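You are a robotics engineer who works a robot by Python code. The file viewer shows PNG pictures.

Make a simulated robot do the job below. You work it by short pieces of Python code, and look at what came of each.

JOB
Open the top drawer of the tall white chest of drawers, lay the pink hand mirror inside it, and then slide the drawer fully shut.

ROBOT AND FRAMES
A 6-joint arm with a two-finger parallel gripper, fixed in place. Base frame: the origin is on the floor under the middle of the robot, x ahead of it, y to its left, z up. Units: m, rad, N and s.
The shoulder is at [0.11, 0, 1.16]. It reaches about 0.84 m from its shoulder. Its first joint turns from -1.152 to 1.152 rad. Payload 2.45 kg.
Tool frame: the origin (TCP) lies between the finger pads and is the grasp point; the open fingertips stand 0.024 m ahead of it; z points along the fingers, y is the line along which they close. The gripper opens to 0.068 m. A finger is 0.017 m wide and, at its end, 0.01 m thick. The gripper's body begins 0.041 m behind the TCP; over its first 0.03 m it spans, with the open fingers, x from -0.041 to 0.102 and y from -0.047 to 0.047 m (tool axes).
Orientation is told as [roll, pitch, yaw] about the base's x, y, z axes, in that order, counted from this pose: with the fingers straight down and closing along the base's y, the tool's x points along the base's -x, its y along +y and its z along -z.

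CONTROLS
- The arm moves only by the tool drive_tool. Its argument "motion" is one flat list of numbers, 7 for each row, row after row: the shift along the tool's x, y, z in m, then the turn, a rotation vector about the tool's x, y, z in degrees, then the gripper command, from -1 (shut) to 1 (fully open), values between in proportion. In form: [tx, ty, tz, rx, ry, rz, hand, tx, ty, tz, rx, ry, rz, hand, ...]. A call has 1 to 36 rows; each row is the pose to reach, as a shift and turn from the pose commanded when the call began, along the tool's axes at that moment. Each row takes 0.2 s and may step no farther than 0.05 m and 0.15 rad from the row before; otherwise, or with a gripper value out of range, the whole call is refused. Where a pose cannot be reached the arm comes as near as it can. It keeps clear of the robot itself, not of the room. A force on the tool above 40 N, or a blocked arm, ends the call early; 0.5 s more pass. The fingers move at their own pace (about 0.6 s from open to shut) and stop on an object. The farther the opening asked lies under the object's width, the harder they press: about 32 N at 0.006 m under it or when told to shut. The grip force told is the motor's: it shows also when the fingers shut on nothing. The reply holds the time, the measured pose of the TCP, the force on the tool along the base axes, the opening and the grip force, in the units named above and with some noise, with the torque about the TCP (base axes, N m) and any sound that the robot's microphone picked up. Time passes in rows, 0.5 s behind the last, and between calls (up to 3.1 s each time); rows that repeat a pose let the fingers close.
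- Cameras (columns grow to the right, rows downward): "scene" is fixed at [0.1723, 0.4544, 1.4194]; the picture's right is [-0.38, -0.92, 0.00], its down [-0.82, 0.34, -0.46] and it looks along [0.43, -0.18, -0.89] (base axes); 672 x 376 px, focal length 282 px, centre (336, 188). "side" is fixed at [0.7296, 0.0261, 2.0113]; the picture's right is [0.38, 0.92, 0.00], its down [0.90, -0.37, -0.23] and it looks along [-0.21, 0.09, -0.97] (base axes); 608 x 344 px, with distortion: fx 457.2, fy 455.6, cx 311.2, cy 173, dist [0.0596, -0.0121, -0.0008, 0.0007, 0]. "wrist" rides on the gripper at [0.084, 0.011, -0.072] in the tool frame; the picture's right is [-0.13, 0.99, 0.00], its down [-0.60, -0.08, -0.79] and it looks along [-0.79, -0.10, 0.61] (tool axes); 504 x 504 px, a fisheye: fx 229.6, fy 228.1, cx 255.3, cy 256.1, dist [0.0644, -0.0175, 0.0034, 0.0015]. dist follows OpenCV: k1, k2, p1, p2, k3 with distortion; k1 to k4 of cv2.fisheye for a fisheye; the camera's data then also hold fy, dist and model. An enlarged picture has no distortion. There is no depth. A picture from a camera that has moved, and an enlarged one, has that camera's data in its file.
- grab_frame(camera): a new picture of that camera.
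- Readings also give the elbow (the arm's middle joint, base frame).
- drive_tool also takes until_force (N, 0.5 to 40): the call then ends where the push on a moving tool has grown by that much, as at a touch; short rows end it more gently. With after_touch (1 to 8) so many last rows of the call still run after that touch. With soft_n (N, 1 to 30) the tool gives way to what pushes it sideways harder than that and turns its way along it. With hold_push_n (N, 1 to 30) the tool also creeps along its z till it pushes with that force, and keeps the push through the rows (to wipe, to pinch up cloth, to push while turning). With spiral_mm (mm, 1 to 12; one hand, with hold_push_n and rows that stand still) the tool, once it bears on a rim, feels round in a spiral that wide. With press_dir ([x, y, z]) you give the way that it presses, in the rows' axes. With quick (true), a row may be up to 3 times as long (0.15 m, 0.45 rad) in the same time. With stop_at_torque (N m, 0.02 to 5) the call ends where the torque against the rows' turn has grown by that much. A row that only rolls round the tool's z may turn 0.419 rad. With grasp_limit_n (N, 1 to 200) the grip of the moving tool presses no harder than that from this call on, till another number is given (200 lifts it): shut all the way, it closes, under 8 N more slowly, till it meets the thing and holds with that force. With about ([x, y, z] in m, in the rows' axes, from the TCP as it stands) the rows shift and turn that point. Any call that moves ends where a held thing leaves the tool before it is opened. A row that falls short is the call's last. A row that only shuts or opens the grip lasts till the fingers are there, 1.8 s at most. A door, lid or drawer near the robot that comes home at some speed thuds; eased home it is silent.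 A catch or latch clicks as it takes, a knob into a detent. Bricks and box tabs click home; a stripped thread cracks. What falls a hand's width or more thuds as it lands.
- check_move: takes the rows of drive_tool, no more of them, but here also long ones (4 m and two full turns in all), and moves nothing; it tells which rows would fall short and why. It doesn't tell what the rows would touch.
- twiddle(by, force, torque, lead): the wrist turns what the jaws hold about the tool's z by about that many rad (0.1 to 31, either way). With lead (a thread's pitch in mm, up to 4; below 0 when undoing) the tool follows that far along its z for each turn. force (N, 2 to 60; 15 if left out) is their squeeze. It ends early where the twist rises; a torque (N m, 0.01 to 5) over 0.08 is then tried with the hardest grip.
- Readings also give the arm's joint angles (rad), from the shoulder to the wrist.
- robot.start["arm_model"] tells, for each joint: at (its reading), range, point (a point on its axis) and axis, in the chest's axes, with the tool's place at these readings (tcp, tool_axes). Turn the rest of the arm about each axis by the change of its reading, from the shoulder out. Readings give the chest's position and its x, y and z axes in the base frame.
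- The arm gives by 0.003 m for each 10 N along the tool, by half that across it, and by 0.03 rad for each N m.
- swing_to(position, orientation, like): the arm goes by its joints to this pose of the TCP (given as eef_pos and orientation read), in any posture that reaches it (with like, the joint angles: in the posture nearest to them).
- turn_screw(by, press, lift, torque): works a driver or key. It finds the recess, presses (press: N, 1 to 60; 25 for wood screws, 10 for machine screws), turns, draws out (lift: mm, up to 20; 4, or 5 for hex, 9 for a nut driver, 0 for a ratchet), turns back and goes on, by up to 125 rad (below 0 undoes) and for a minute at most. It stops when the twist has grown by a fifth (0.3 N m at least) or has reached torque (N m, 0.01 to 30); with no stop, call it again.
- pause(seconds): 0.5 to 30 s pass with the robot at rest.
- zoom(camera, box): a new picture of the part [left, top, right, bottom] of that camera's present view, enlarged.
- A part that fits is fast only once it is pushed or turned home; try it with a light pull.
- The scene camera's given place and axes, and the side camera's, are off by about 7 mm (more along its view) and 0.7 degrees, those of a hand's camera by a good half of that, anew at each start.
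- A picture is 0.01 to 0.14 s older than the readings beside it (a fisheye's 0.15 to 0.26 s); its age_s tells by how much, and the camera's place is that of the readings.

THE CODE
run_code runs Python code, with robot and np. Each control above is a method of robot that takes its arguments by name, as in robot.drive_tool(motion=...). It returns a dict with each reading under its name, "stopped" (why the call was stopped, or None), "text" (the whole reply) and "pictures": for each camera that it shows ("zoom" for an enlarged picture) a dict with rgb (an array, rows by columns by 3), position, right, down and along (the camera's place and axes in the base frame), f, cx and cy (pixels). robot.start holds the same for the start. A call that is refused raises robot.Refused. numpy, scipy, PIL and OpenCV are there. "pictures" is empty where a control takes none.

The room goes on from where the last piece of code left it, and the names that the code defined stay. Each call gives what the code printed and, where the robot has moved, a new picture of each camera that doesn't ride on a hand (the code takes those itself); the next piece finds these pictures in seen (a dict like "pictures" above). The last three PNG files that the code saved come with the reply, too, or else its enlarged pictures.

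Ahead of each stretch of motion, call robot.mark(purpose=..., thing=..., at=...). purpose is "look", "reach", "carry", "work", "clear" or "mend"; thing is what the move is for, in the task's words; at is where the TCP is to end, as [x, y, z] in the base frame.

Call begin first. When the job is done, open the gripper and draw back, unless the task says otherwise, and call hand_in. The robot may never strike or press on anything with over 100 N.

Request:
begin()

```text
The code runs in /workdir/runs/start0.
t: 0.0
eef_pos: [0.4298, 0.1289, 1.002]
orientation: [0.0, 0.001, 0.0]
wrist_force: [-0.4, 0.9, 0.6]
wrist_torque: [0.0, 0.03, 0.05]
width: 0.0681
grasp_force: 0.1
joint angles: [-0.384, 0.335, 0.0, 2.222, 0.0, 0.583, 0.384]
elbow: [0.2294, 0.0491, 1.4475]
chest position: [0.1106, 0.0003, 1.1607]
chest axes: [[1.0, 0.0, 0.0], [0.0, 1.0, 0.0], [0.0, 0.0, 1.0]]
at 0 s; pictures: scene, side
```

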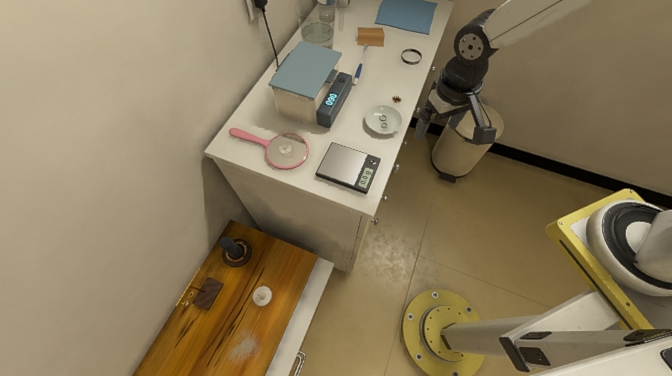

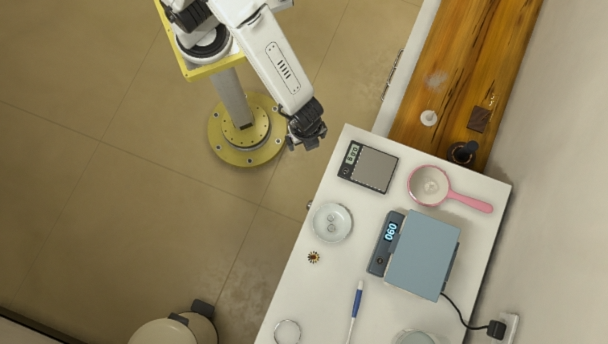

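```python
from PIL import Image
import json
print(robot.start.keys())
print(robot.start['arm_model'])
for k,v in robot.start['pictures'].items():
    print(k,{a:b for a,b in v.items() if a!='rgb'})
w=robot.grab_frame(camera='wrist')
print({a:b for a,b in w['pictures']['wrist'].items() if a!='rgb'})
Image.fromarray(w['pictures']['wrist']['rgb']).resize((1008,1008),Image.LANCZOS).save('w.png')
z=robot.zoom(camera='scene',box=[300,80,480,290])
Image.fromarray(z['pictures']['zoom']['rgb']).save('z1.png')
print({a:b for a,b in z['pictures']['zoom'].items() if a!='rgb'}, z['pictures']['zoom']['rgb'].shape)
z2=robot.zoom(camera='side',box=[280,100,520,280])
Image.fromarray(z2['pictures']['zoom']['rgb']).save('z2.png')
```

```text
dict_keys(['stopped', 'text', 't', 'eef_pos', 'orientation', 'wrist_force', 'wrist_torque', 'width', 'grasp_force', 'joint angles', 'elbow', 'chest position', 'chest axes', 'pictures', 'arm_model'])
{'at': [-0.3838, 0.33545, 0.0, 2.2225, 0.0, 0.58364, 0.38362], 'range': [[-1.11701, 1.11701], [-0.31416, 2.70526], [0.0, 0.0], [0.03491, 2.56563], [-2.86234, 2.86234], [-2.00713, 2.00713], [-3.00197, 3.00197]], 'point': [[0.0, 0.0, -0.118], [0.0, 0.0, 0.0], [0.029, 0.0117, 0.0897], [0.1218, 0.0492, 0.2897], [0.2001, 0.0808, 0.2139], [0.3193, 0.1289, 0.0191], [0.3193, 0.1289, -0.0469]], 'axis': [[0.0, 0.0, -1.0], [-0.3744, 0.9273, 0.0], [0.0, 0.0, 0.0], [-0.3744, 0.9273, 0.0], [0.511, 0.2063, -0.8345], [-0.3744, 0.9273, 0.0], [-0.0001, 0.0, -1.0]], 'slides': [False, False, False, False, False, False, False], 'tcp': [0.3193, 0.1289, -0.1579], 'tool_axes': [[-1.0, -0.0001, 0.0001], [-0.0001, 1.0, 0.0], [-0.0001, 0.0, -1.0]]}
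scene {'position': array([0.1723, 0.4544, 1.4194]), 'right': array([-0.3804, -0.9248,  0.    ]), 'down': array([-0.8208,  0.3376, -0.4608]), 'along': array([ 0.4261, -0.1753, -0.8875]), 'f': 281.8, 'cx': 336.0, 'cy': 188.0, 'age_s': 0.035}
wrist {'position': array([0.3462, 0.14  , 1.0748]), 'right': array([ 1.275e-01,  9.918e-01, -7.000e-04]), 'down': array([ 0.6041, -0.0772,  0.7932]), 'along': array([ 0.7866, -0.1015, -0.609 ]), 'f': 229.6, 'cx': 255.3, 'cy': 256.1, 'fy': 228.1, 'dist': array([ 0.0644, -0.0175,  0.0034,  0.0015]), 'model': 'fisheye', 'age_s': 0.221}
side {'position': array([0.7296, 0.0261, 2.0113]), 'right': array([0.3817, 0.9243, 0.    ]), 'down': array([ 0.9003, -0.3718, -0.2264]), 'along': array([-0.2092,  0.0864, -0.974 ]), 'f': 457.2, 'cx': 311.2, 'cy': 173.0, 'fy': 455.6, 'dist': array([ 0.0596, -0.0121, -0.0008,  0.0007,  0.    ]), 'model': 'radial', 'age_s': 0.052}
{'position': array([0.3462, 0.14  , 1.0748]), 'right': array([ 1.275e-01,  9.918e-01, -7.000e-04]), 'down': array([ 0.6041, -0.0772,  0.7932]), 'along': array([ 0.7866, -0.1015, -0.609 ]), 'f': 229.6, 'cx': 255.3, 'cy': 256.1, 'fy': 228.1, 'dist': array([ 0.0644, -0.0175,  0.0034,  0.0015]), 'model': 'fisheye', 'age_s': 0.221}
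{'position': array([0.1723, 0.4544, 1.4194]), 'right': array([-0.3804, -0.9248,  0.    ]), 'down': array([-0.8208,  0.3376, -0.4608]), 'along': array([ 0.4261, -0.1753, -0.8875]), 'f': 504.5, 'cx': 239.3, 'cy': 193.4, 'age_s': 0.035} (376, 672, 3)
at 0 s; pictures: w.png, z1.png, z2.png
```

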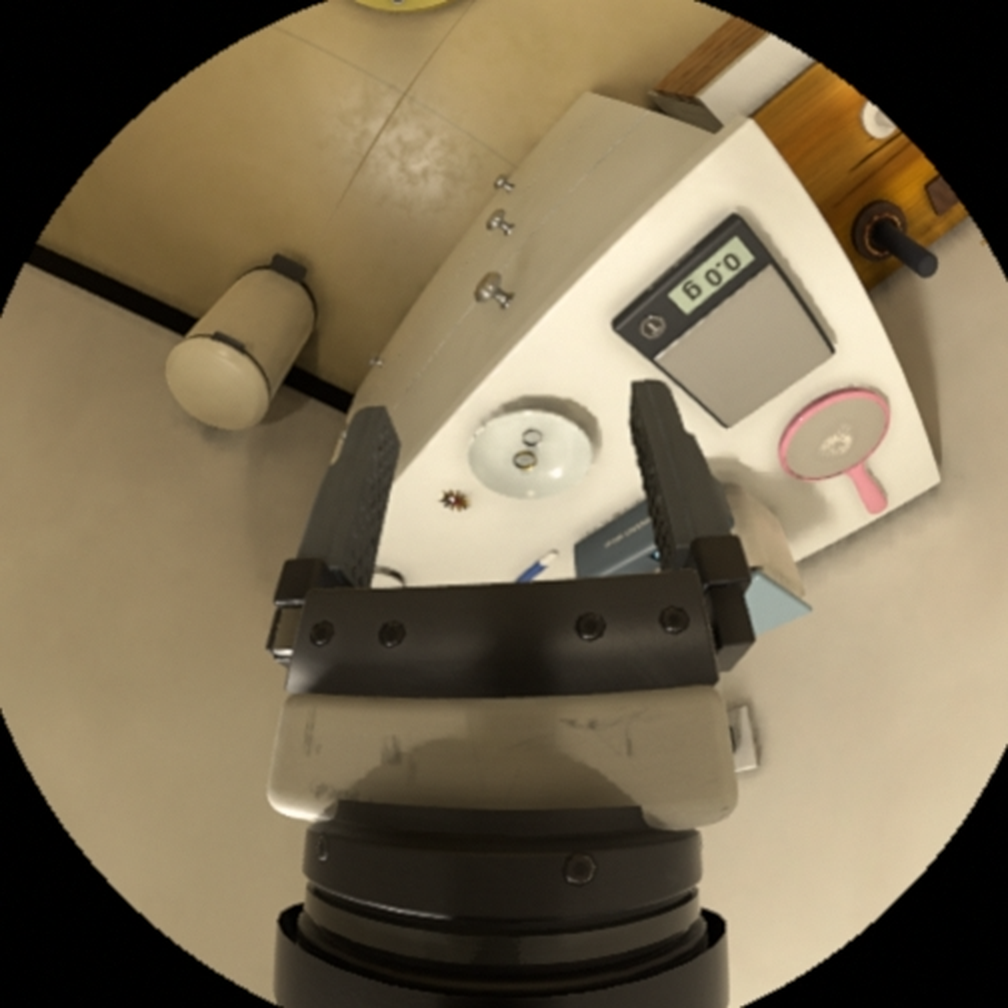

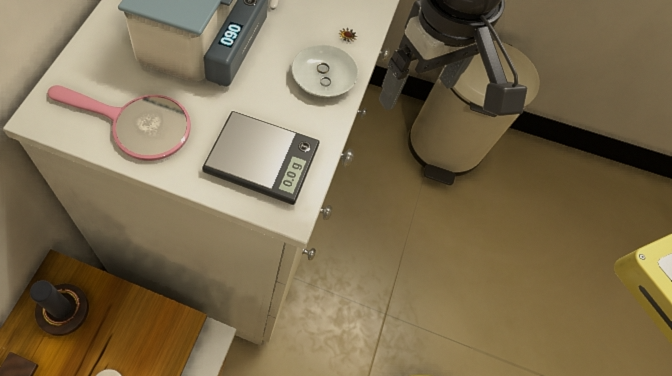

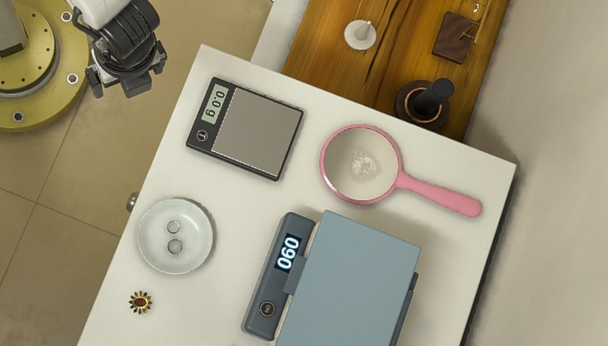

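```python
import cv2
from scipy.spatial.transform import Rotation as Rot
def ray(p,u,v):
    f=p['f']; fy=p.get('fy',f)
    K=np.array([[f,0,p['cx']],[0,fy,p['cy']],[0,0,1.]])
    pt=np.array([[[u,v]]],float)
    m=p.get('model')
    if m=='fisheye': x,y=cv2.fisheye.undistortPoints(pt,K,np.array(p['dist'],float))[0,0]
    elif m=='radial': x,y=cv2.undistortPoints(pt,K,np.array(p['dist'],float))[0,0]
    else: x,y=(u-p['cx'])/f,(v-p['cy'])/fy
    d=x*np.array(p['right'])+y*np.array(p['down'])+np.array(p['along'])
    return np.array(p['position']),d/np.linalg.norm(d)
def proj(p,X):
    d=np.array(X,float)-p['position']
    c=np.array([d@p['right'],d@p['down'],d@p['along']])
    f=p['f']; fy=p.get('fy',f)
    K=np.array([[f,0,p['cx']],[0,fy,p['cy']],[0,0,1.]])
    m=p.get('model')
    if m=='fisheye': return cv2.fisheye.projectPoints(c.reshape(1,1,3),np.zeros(3),np.zeros(3),K,np.array(p['dist'],float))[0].ravel()
    if m=='radial': return cv2.projectPoints(c.reshape(1,1,3),np.zeros(3),np.zeros(3),K,np.array(p['dist'],float))[0].ravel()
    return np.array([f*c[0]/c[2]+p['cx'],fy*c[1]/c[2]+p['cy']])
def tri(*rays):
    A=np.zeros((3,3));b=np.zeros(3)
    for o,d in rays:
        M=np.eye(3)-np.outer(d,d);A+=M;b+=M@o
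    X=np.linalg.solve(A,b)
    return X,[round(float(np.linalg.norm(np.cross(X-o,d))),4) for o,d in rays]
def onz(r,z):
    o,d=r; return o+d*(z-o[2])/d[2]
def zoom(cam,box,name,s=1):
    p=robot.zoom(camera=cam,box=box)['pictures']['zoom']
    im=Image.fromarray(p['rgb'])
    if s!=1: im=im.resize((im.width*s,im.height*s),Image.LANCZOS)
    im.save(name); return p
np.set_printoptions(precision=4,suppress=True)
W0=w['pictures']['wrist']; Z1=z['pictures']['zoom']; Z2=z2['pictures']['zoom']
A=zoom('wrist',[170,50,330,210],'a.png',2)
B=zoom('scene',[350,140,450,240],'b.png',2)
C=zoom('side',[280,180,360,230],'c.png',2)
```

```text
at 0 s; pictures: a.png, b.png, c.png
```

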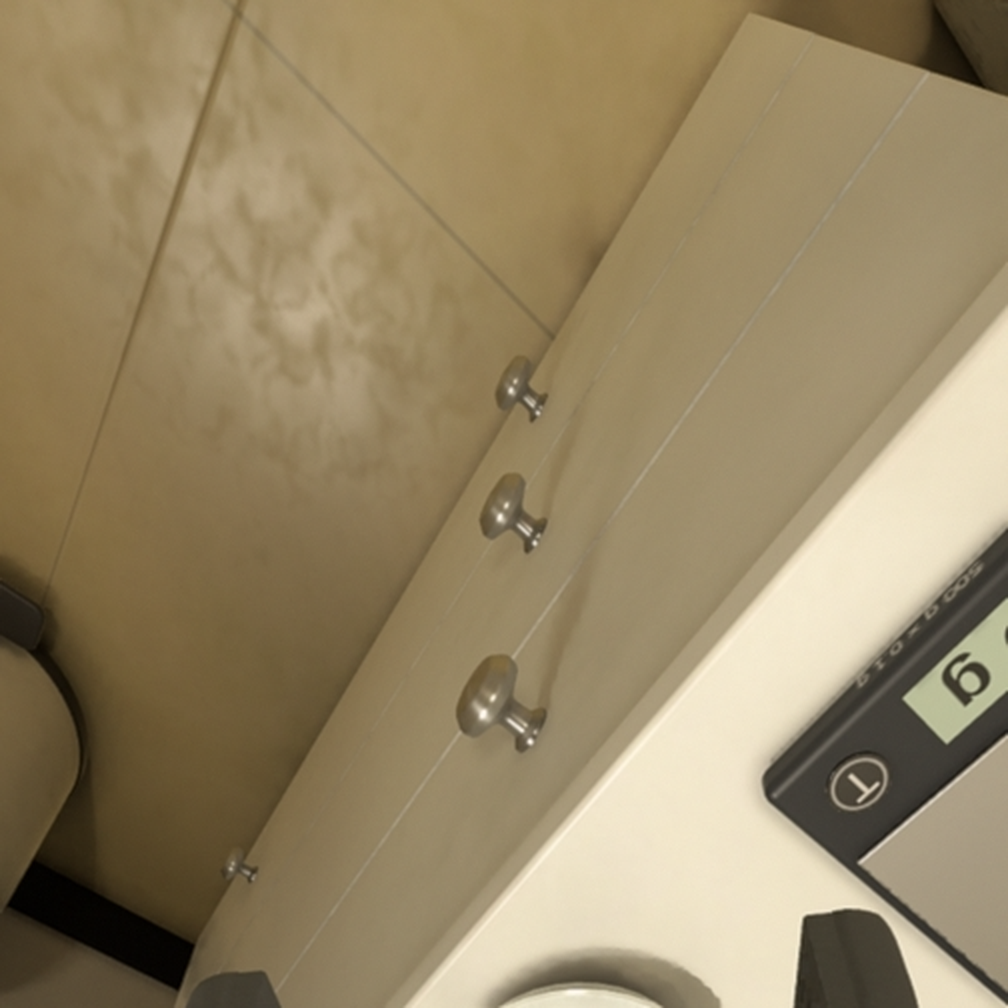

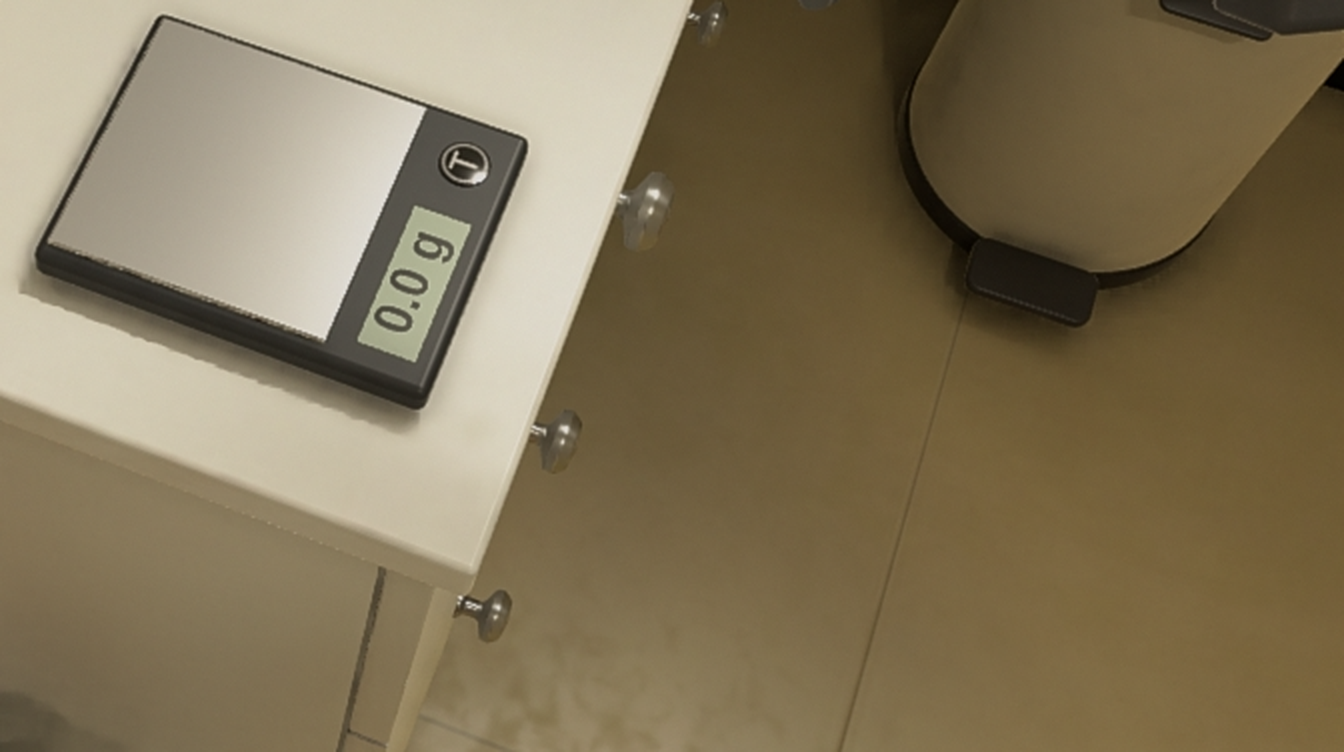

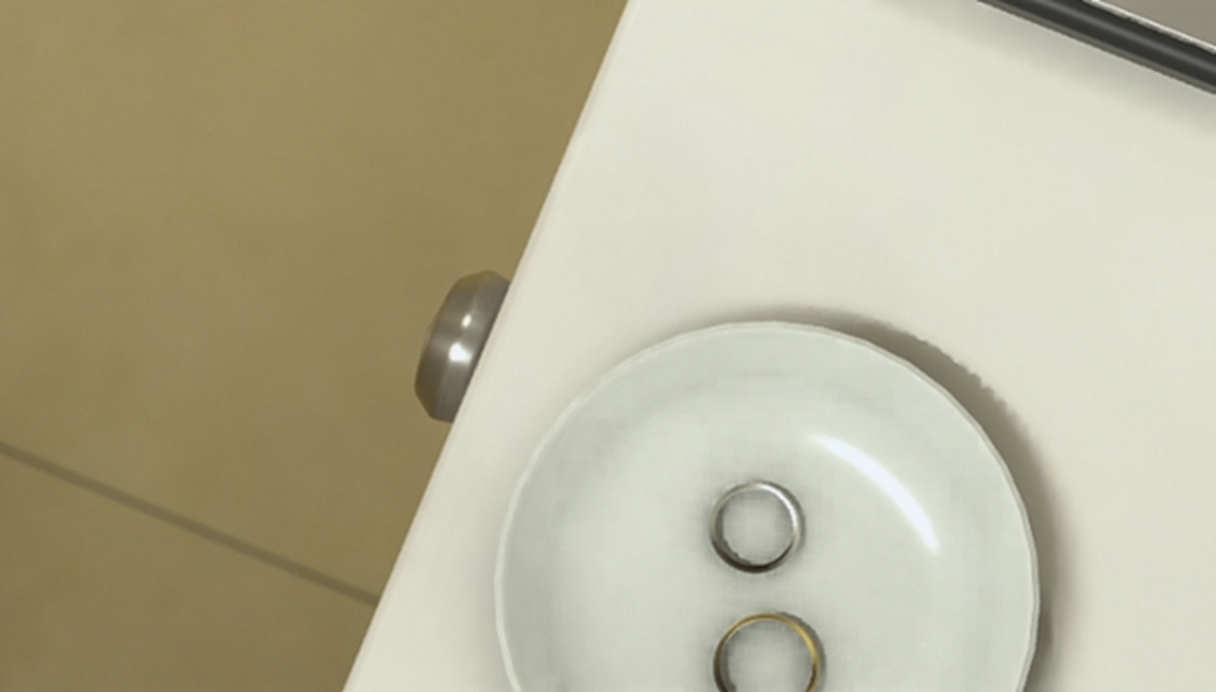

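```python
def r2(p,u,v,s=2): return ray(p,(u+.5)/s-.5,(v+.5)/s-.5)
print('knob1',tri(r2(A,486,697),r2(B,648,210),r2(C,464,346)))
print('knob1 ws',tri(r2(A,486,697),r2(B,648,210)), tri(r2(A,486,697),r2(C,464,346)))
print('knob2',tri(r2(A,502,507),r2(B,561,441)))
print('knob3',tri(r2(A,514,383),r2(B,494,615)))
S0=robot.start['pictures']['scene'];D0=robot.start['pictures']['side']
print('corner FL',tri(r2(W0,749,118),r2(B,473,571),ray(Z2,202,44)))
print('corner BL',tri(r2(W0,941,482),ray(Z1,4,129),ray(Z2,517,164)))
print('T btn',tri(r2(A,858,787),r2(B,464,163),ray(Z2,202,135)))
print('ring',tri(r2(W0,532,437),ray(Z1,323,68),r2(C,757,526)))
print('mirror tip',tri(r2(W0,877,510),ray(Z1,49,91),ray(Z2,481,209)))
print('mirror ctr',tri(r2(W0,835,436),ray(Z1,151,126),ray(Z2,360,164)))
E=zoom('scene',[330,0,490,160],'a.png',2)
F=zoom('scene',[220,115,320,180],'b.png',2)
G=zoom('side',[395,155,505,225],'c.png',2)
```

```text
knob1 (array([0.5292, 0.0999, 0.6648]), [0.0056, 0.0023, 0.0036])
knob1 ws (array([0.5393, 0.0918, 0.6427]), [0.0009, 0.0009]) (array([0.5288, 0.0991, 0.6708]), [0.0043, 0.0043])
knob2 (array([0.5389, 0.0936, 0.4117]), [0.0002, 0.0002])
knob3 (array([0.5378, 0.097 , 0.1583]), [0.0005, 0.0005])
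corner FL (array([0.371 , 0.2756, 0.787 ]), [0.0037, 0.001, 0.0043])
corner BL (array([0.7083, 0.615 , 0.7955]), [0.0047, 0.0021, 0.0039])
T btn (array([0.5017, 0.2175, 0.8095]), [0.0053, 0.0017, 0.0041])
ring (array([0.6063, 0.1299, 0.8096]), [0.011, 0.011, 0.0043])
mirror tip (array([0.7482, 0.5346, 0.7996]), [0.0085, 0.0021, 0.0067])
mirror ctr (array([0.6242, 0.4096, 0.7987]), [0.0041, 0.0011, 0.0036])
at 0 s; pictures: a.png, b.png, c.png
```

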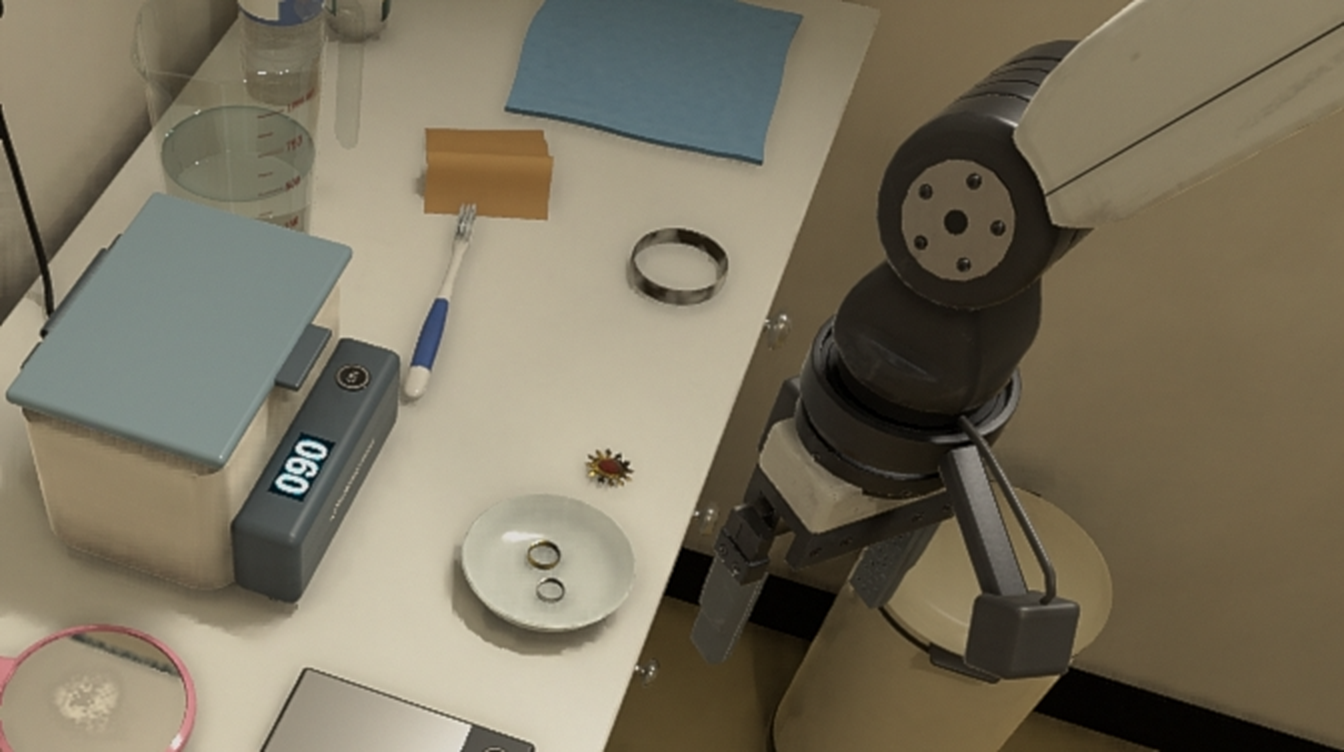

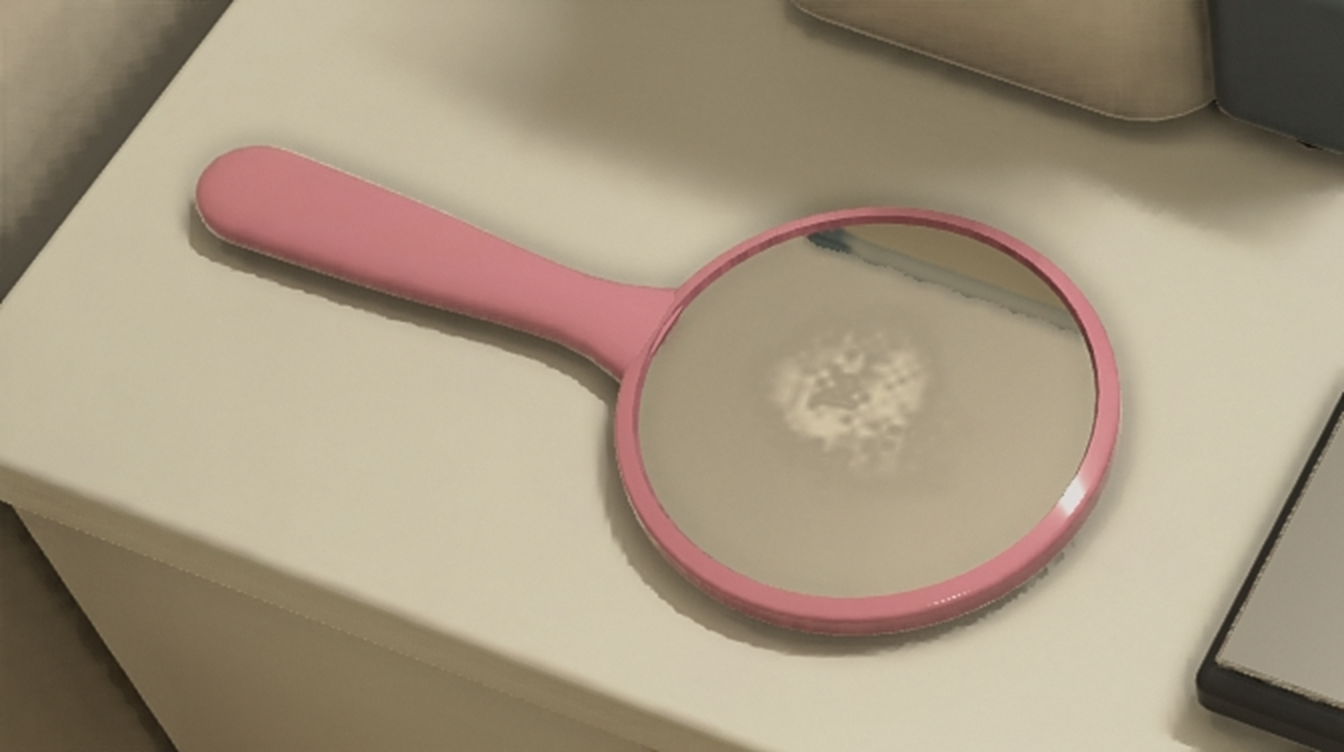

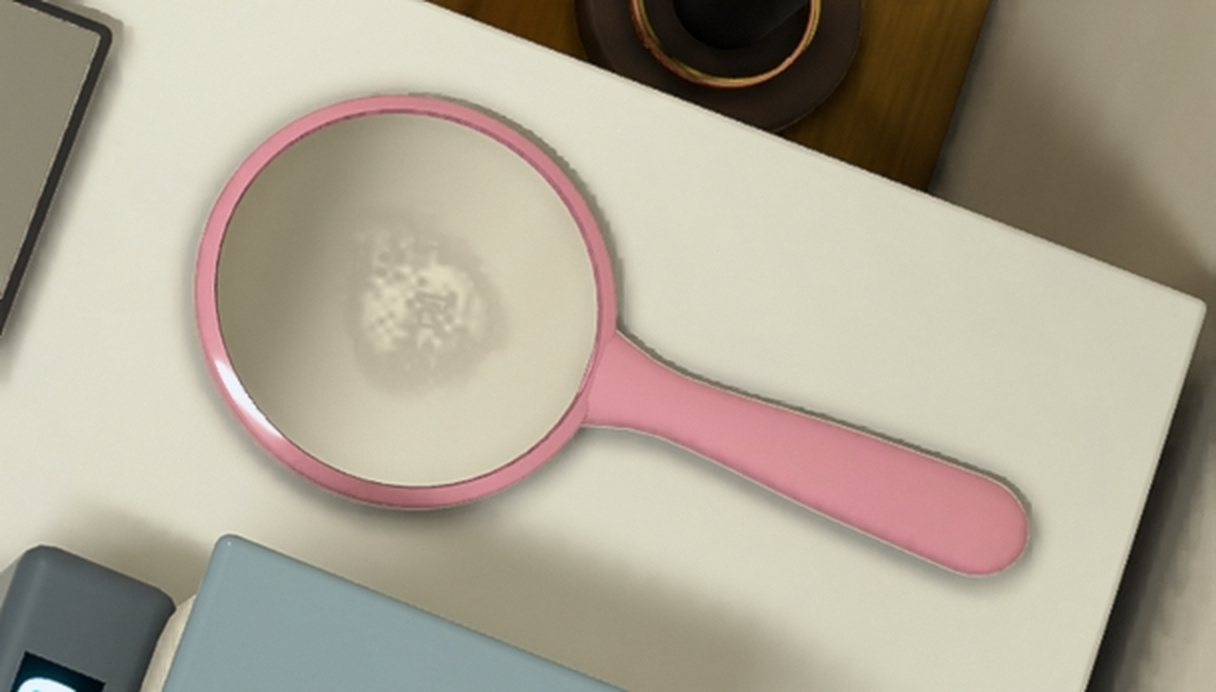

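```python
H=zoom('wrist',[290,40,480,270],'a.png',2)
I=zoom('side',[270,105,410,200],'b.png',2)
J=zoom('wrist',[150,150,250,250],'c.png',2)
print(onz(r2(E,880,10),0.79))
o,d=r2(E,778,330); print(onz((o,d),0.655))
```

```text
[ 1.0445 -0.3936  0.79  ]
[ 0.8758 -0.2423  0.655 ]
at 0 s; pictures: a.png, b.png, c.png
```

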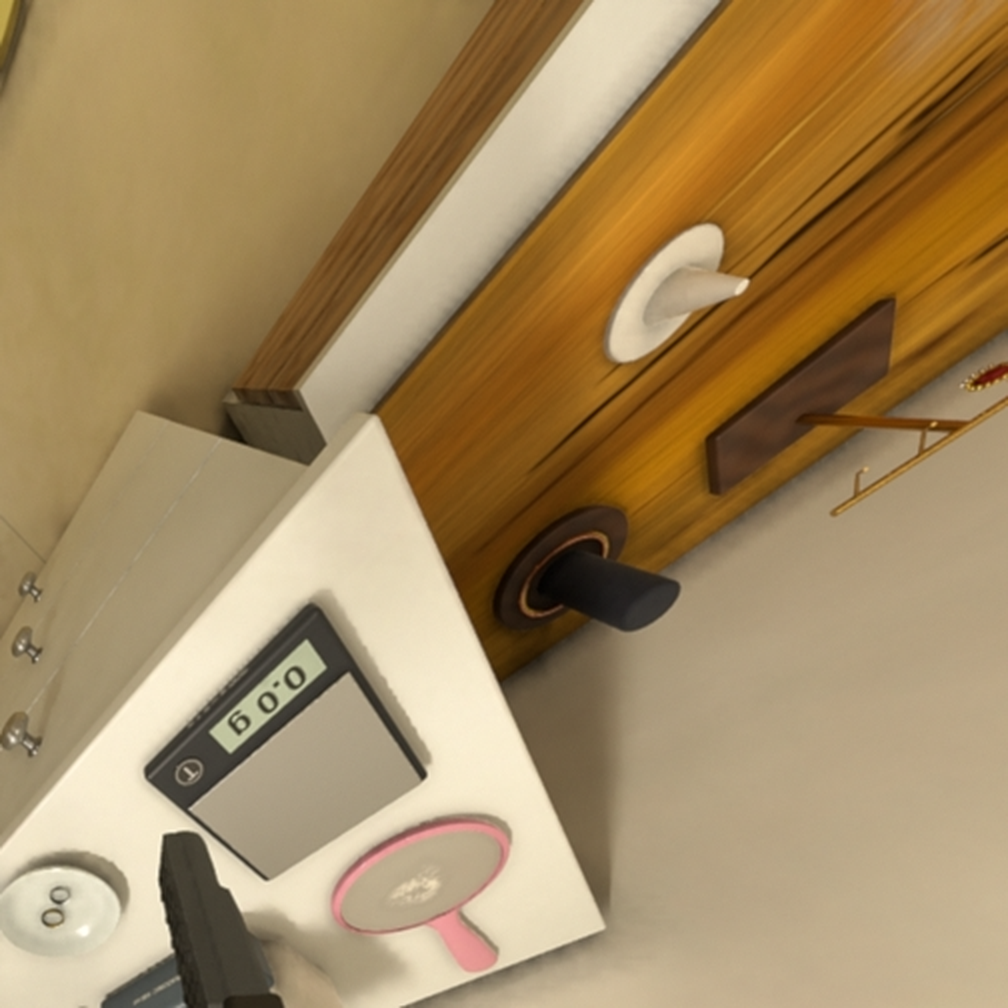

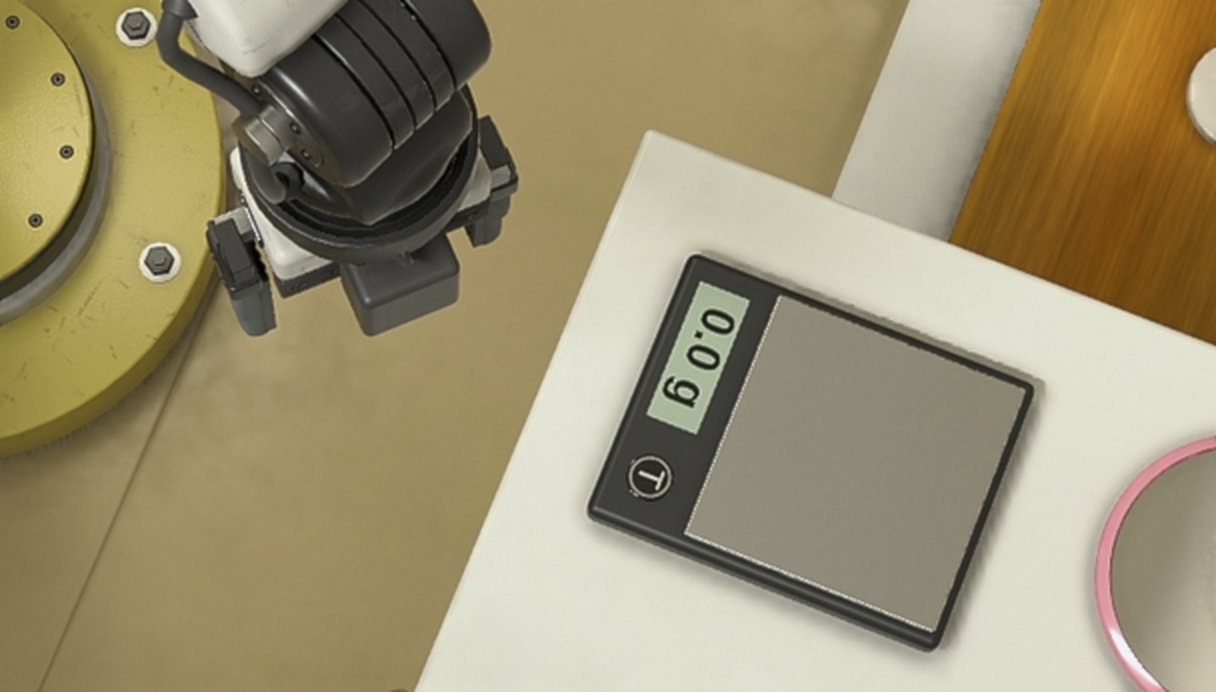

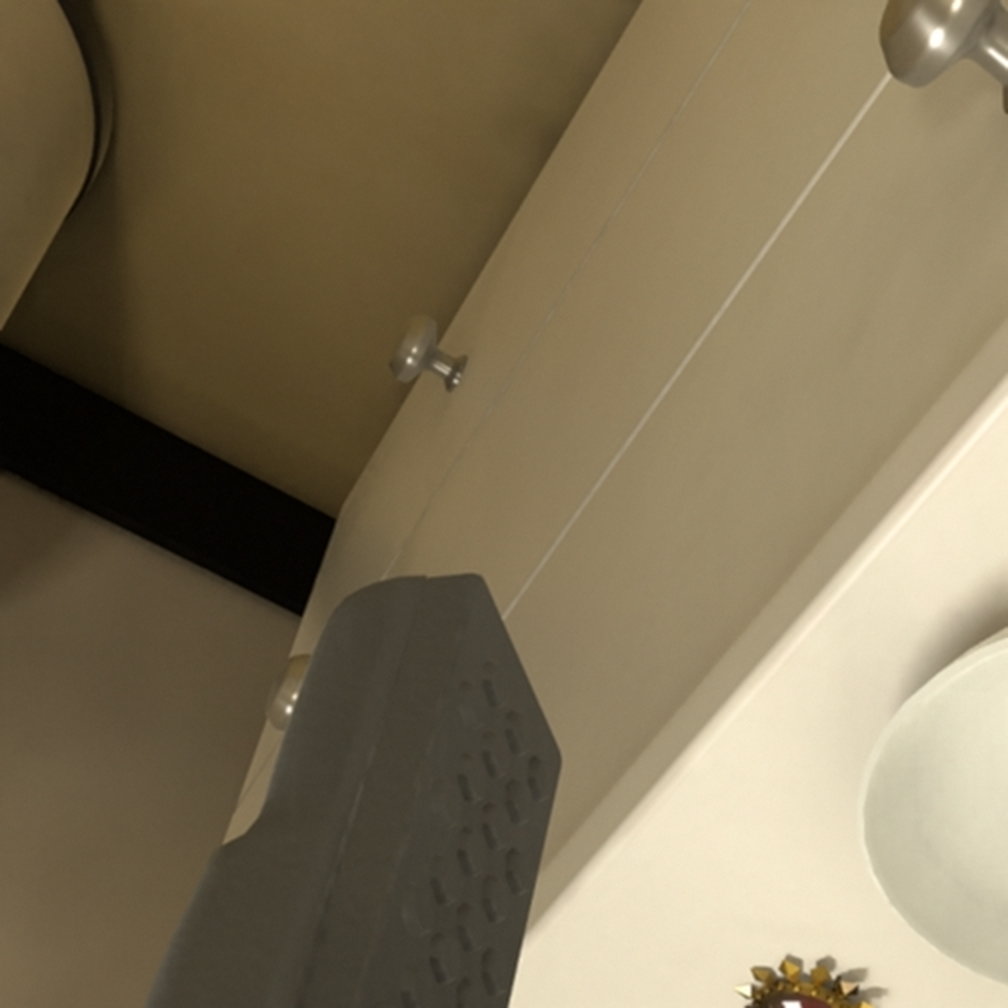

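```python
K1=zoom('scene',[390,240,500,376],'a.png',2)
K2=zoom('side',[195,85,305,215],'b.png',2)
K3=zoom('scene',[400,70,510,160],'c.png',2)
```

```text
at 0 s; pictures: a.png, b.png, c.png
```

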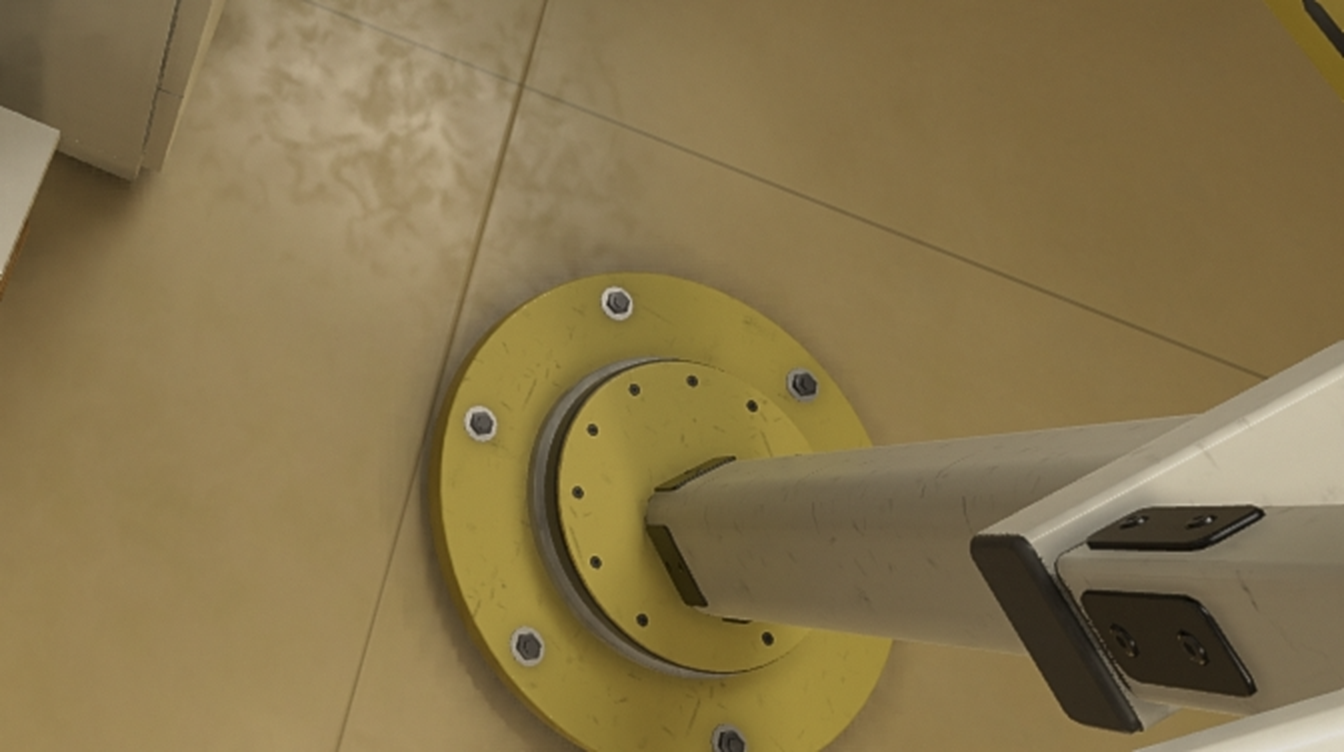

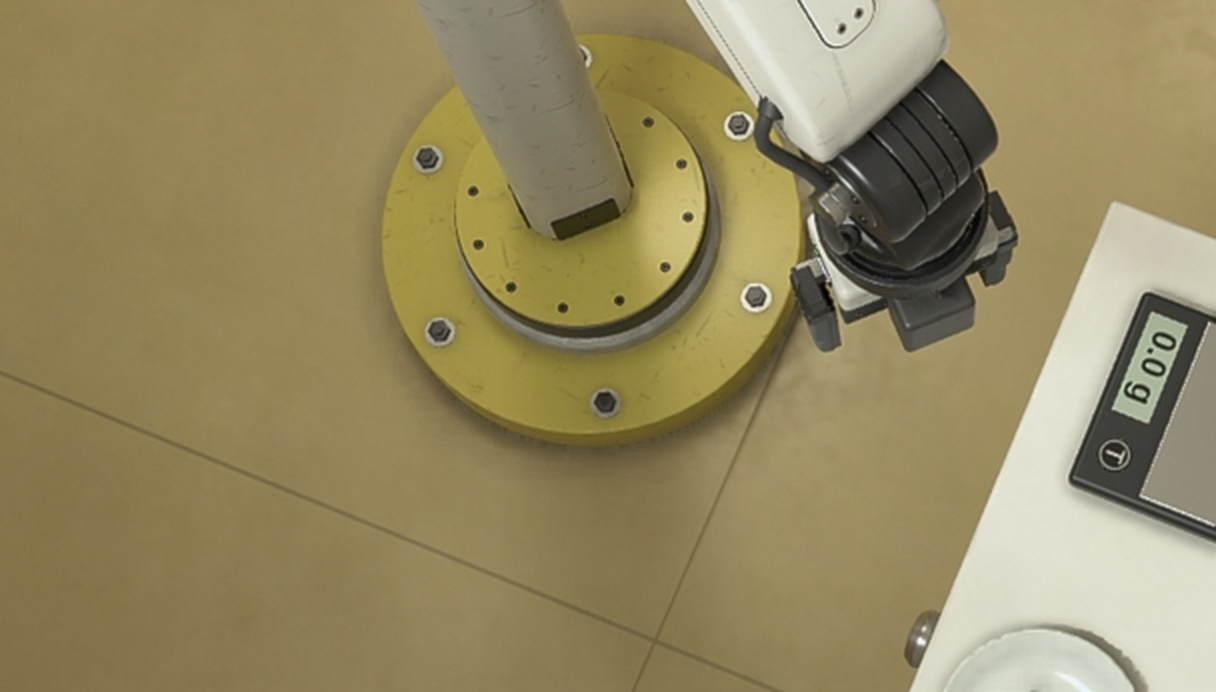

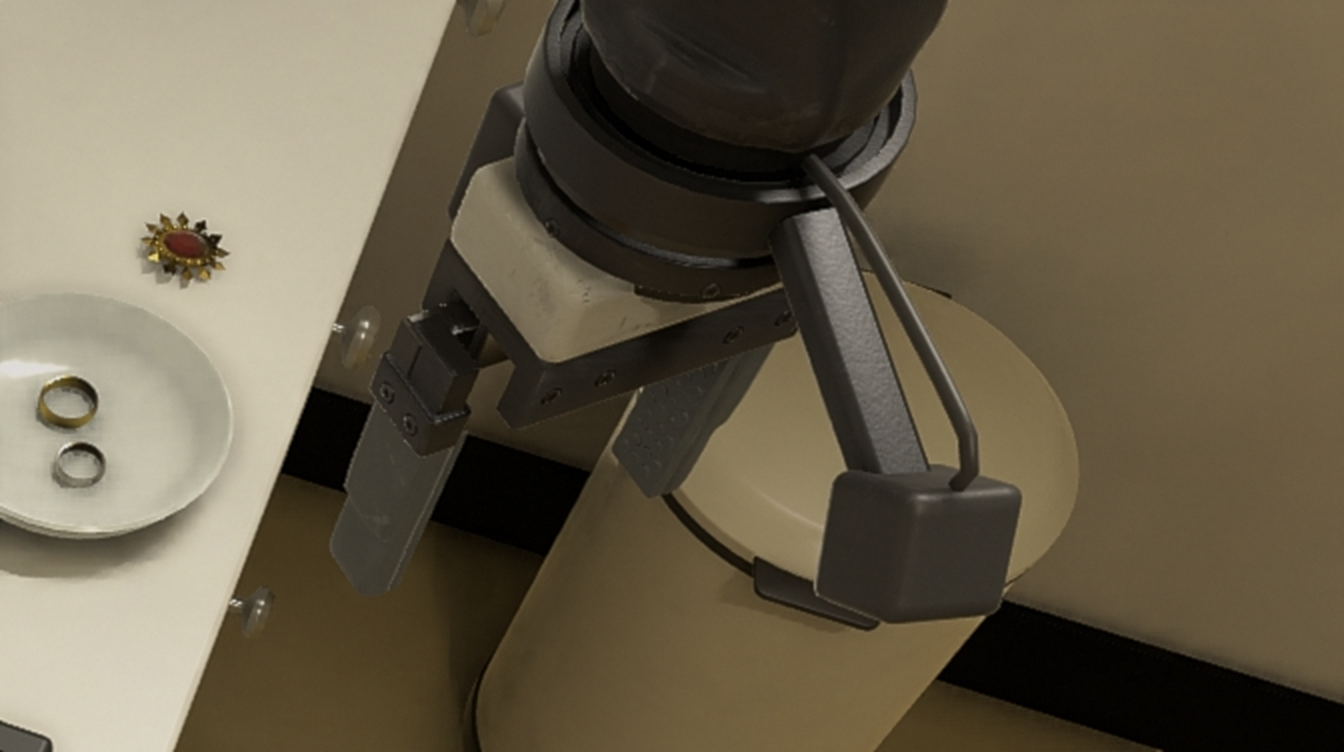

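```python
from scipy.optimize import least_squares
R0=np.diag([-1.,1,-1])
def Rof(o): return Rot.from_euler('xyz',o).as_matrix()@R0
def oof(R): return Rot.from_matrix(R@R0.T).as_euler('xyz')
Rstart=Rof(robot.start['orientation']); Pstart=np.array([0.4299,0.1291,1.0026])
for p in (A,H,J,W0): p['cam']='wrist'; p['R']=Rstart
for p in (B,E,F,K1,K3,Z1,S0): p['cam']='scene'
for p in (C,G,I,K2,Z2,D0): p['cam']='side'
def ob(p,u,v,s=2): 
    o,d=r2(p,u,v,s); return (p['cam'],p.get('R',np.eye(3)),o,d)
pts={
'FL':[ob(H,376,414),ob(B,473,571),ob(I,648,130)],
'BL':[ob(H,605,929),ob(G,1207,303),ob(Z1,4,129,1)],
'T':[ob(A,858,787),ob(B,464,163),ob(I,649,477)],
'l1':[ob(B,415,206),ob(I,697,434),ob(H,229,753)],
'l2':[ob(B,471,225),ob(I,646,415),ob(H,209,729)],
'l3':[ob(B,417,361),ob(I,699,282),ob(H,307,640)],
'l4':[ob(B,358,340),ob(I,750,299),ob(H,328,668)],
'rs':[ob(K3,79,464),ob(C,757,526),ob(H,60,896)],
'rg':[ob(K3,68,401),ob(C,768,664),ob(H,54,914)],
'br':[ob(K3,184,245),ob(Z2,140,302,1),ob(W0,454,499)],
'k1':[ob(A,486,697),ob(B,648,210),ob(C,464,346)],
'k2':[ob(A,502,507),ob(B,561,441)],
'k3':[ob(A,514,383),ob(B,494,615)],
'k6':[ob(J,414,349),ob(K3,258,611)],
'tile':[ob(A,236,8),ob(K1,522,86),ob(K2,654,641)],
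'mc':[ob(H,418,885),ob(F,850,398),ob(G,422,305)],
'b30':[ob(K1,617,301),ob(K2,605,401)],
'b90':[ob(K1,481,422),ob(K2,756,296)],
'b150':[ob(K1,528,645),ob(K2,739,124)],
'b-30':[ob(K1,803,383),ob(K2,439,330)],
'f1':[ob(K3,612,450),ob(J,562,760)],
'f2':[ob(K3,651,497),ob(J,482,575)],
}
cams=['wrist','scene','side']
def corr(obs,x):
    c,R,o,d=obs; i=cams.index(c)*6
    return o+R@x[i:i+3], R@Rot.from_rotvec(x[i+3:i+6]).apply(R.T@d)
def BA(pts,extra):
    names=list(pts)
    X0=np.array([tri(*[(o[2],o[3]) for o in pts[n]])[0] for n in names])
    def res(x):
        X=dict(zip(names,x[18:].reshape(-1,3)));r=[]
        for n in names:
            for ob_ in pts[n]:
                o,d=corr(ob_,x); v=X[n]-o; L=np.linalg.norm(v)
                r+=list(np.cross(v,d)/(0.0004+0.0006*L))
        for i,(sp,sr) in enumerate([(.003,.005),(.005,.008),(.005,.008)]):
            r+=list(x[i*6:i*6+3]/sp)+list(x[i*6+3:i*6+6]/sr)
        return np.array(r+extra(X))
    s=least_squares(res,np.r_[np.zeros(18),X0.ravel()],loss='soft_l1',f_scale=2)
    return s.x[:18],dict(zip(names,s.x[18:].reshape(-1,3))),s
def extra(X):
    r=[X['tile'][2]/.001,(X['FL'][2]-X['BL'][2])/.001]
    r+=list((X['k1']-X['k2'])[:2]/.001)+list((X['k3']-X['k2'])[:2]/.001)+[(X['k3']-X['k6'])[2]/.001]
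    r+=list((X['b150']+X['b-30'])[:2]/.002)+list((X['b150']+X['b30']-X['b90'])[:2]/.002)+[(X[a]-X['b30'])[2]/.001 for a in('b90','b150','b-30')]
    r+=list(((X['f1']+X['f2'])/2-(Pstart+[0,-.034,-.024]))/.0015)
    return r
xc,X,s=BA(pts,extra)
print(s.cost,xc.reshape(3,6))
for n in X: print(n,X[n],tri(*[corr(o,xc) for o in pts[n]])[1])
```

```text
19.119205537004483 [[-0.0001  0.0007 -0.0026  0.0064  0.0023 -0.0027]
 [ 0.0028 -0.0034  0.0008 -0.0087  0.0026  0.0004]
 [-0.0003 -0.0031  0.0001 -0.0054  0.0015 -0.0018]]
FL [0.3701 0.2684 0.797 ] [0.0004, 0.0003, 0.0003]
BL [0.7054 0.6054 0.7969] [0.0008, 0.0005, 0.0011]
T [0.5005 0.2111 0.8151] [0.0007, 0.0007, 0.0005]
l1 [0.4917 0.2336 0.8132] [0.0002, 0.0003, 0.0004]
l2 [0.4771 0.2196 0.8127] [0.0005, 0.0001, 0.0006]
l3 [0.4379 0.2587 0.815 ] [0.0005, 0.0004, 0.0006]
l4 [0.4516 0.2732 0.8153] [0.0004, 0.0002, 0.0004]
rs [0.6018 0.1245 0.804 ] [0.0004, 0.0002, 0.0005]
rg [0.6265 0.1166 0.8012] [0.0018, 0.0002, 0.0018]
br [0.6786 0.0419 0.7982] [0.0013, 0.0006, 0.0013]
k1 [0.528  0.0933 0.6704] [0.0003, 0.0003, 0.0002]
k2 [0.5279 0.0934 0.4472] [0.0004, 0.0004]
k3 [0.5277 0.0937 0.1979] [0.0003, 0.0003]
k6 [ 0.8712 -0.2478  0.1979] [0.0005, 0.0005]
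tile [ 0.3419 -0.0802 -0.0001] [0.0003, 0.0002, 0.0001]
mc [0.6238 0.405  0.8052] [0.0014, 0.0013, 0.0002]
b30 [ 0.1489 -0.0428  0.0529] [0.0004, 0.0004]
b90 [0.1119 0.1071 0.0529] [0.0, 0.0]
b150 [-0.0369  0.1499  0.0529] [0.0001, 0.0001]
b-30 [ 0.0374 -0.1497  0.0529] [0.0004, 0.0004]
f1 [0.4374 0.0949 0.9775] [0.0002, 0.0002]
f2 [0.4206 0.0955 0.9789] [0.0, 0.0]
at 0 s; pictures: none, as the robot has not moved
```

```python
U=np.array([1,1,0])/2**.5; V=np.array([1,-1,0])/2**.5; Zv=np.array([0,0,1.])
FL=X['FL']*[1,1,0]
def ch(P): return np.array([(P-FL)@U,(P-FL)@V,P[2]])
def wd(u,v,z): return FL+u*U+v*V+z*Zv
def cr(p,u,v,s=2): return corr(ob(p,u,v,s),xc)
def onpl(r,P,n):
    o,d=r; return o+d*((P-o)@n)/(d@n)
k1=X['k1']; print('knob',ch(k1))
print('knob edges',ch(onz(cr(A,506,655),k1[2])),ch(onz(cr(A,469,738),k1[2])),ch(onz(cr(C,490,271),k1[2])),ch(onz(cr(C,438,420),k1[2])))
print('knob base',ch(onz(cr(A,533,731),k1[2])),'front',ch(onz(cr(A,463,686),k1[2])))
uf=ch(onz(cr(A,533,731),k1[2]))[0]
print('gap',ch(onpl(cr(A,927,75),wd(uf,0,0),U)),ch(onpl(cr(A,300,960),wd(uf,0,0),U)),ch(onpl(cr(A,812,38),wd(uf,0,0),U)))
print('top lower edge',ch(onpl(cr(A,1007,263),wd(0,0,0),U)),ch(onpl(cr(A,1007,332),wd(0,0,0),U)))
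zt=0.806
for n,(u,v) in dict(tip=(1028,540),neckA=(700,381),neckB=(682,444),rootA=(620,333),rootB=(586,425),far=(205,235),sA=(475,107),sB=(335,495),wA=(980,472),wB=(950,571)).items(): print(n,ch(onz(cr(G,u,v),zt)))
for n,(u,v) in dict(tip=(199,180),neckA=(585,276),neckB=(560,330),far=(1108,470)).items(): print('s',n,ch(onz(cr(F,u,v),zt)))
print('cleaner lid',ch(tri(cr(E,221,462),cr(G,228,538))[0]),ch(tri(cr(E,8,395),cr(Z2,421,247,1))[0]))
```

```text
knob [-0.0121  0.2354  0.6704]
knob edges [-0.0152  0.2175  0.6704] [-0.0079  0.2539  0.6704] [-0.0134  0.2182  0.6704] [-0.0113  0.2523  0.6704]
knob base [0.0117 0.2348 0.6704] front [-0.0219  0.2378  0.6704]
gap [0.0117 0.0135 0.5641] [0.0117 0.4832 0.5735] [0.0117 0.0135 0.325 ]
top lower edge [0.     0.0437 0.7779] [0.     0.0523 0.8051]
tip [0.4476 0.0824 0.806 ]
neckA [0.3525 0.0746 0.806 ]
neckB [0.3535 0.093  0.806 ]
rootA [0.3282 0.0703 0.806 ]
rootB [0.3278 0.0979 0.806 ]
far [0.2148 0.0875 0.806 ]
sA [0.2712 0.0253 0.806 ]
sB [0.2715 0.1418 0.806 ]
wA [0.4301 0.0696 0.806 ]
wB [0.4308 0.0984 0.806 ]
s tip [0.4472 0.0797 0.806 ]
s neckA [0.3494 0.0907 0.806 ]
s neckB [0.3471 0.0749 0.806 ]
s far [0.2142 0.0893 0.806 ]
cleaner lid [0.2341 0.1867 0.9105] [0.3591 0.1855 0.9109]
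at 0 s; pictures: none, as the robot has not moved
```

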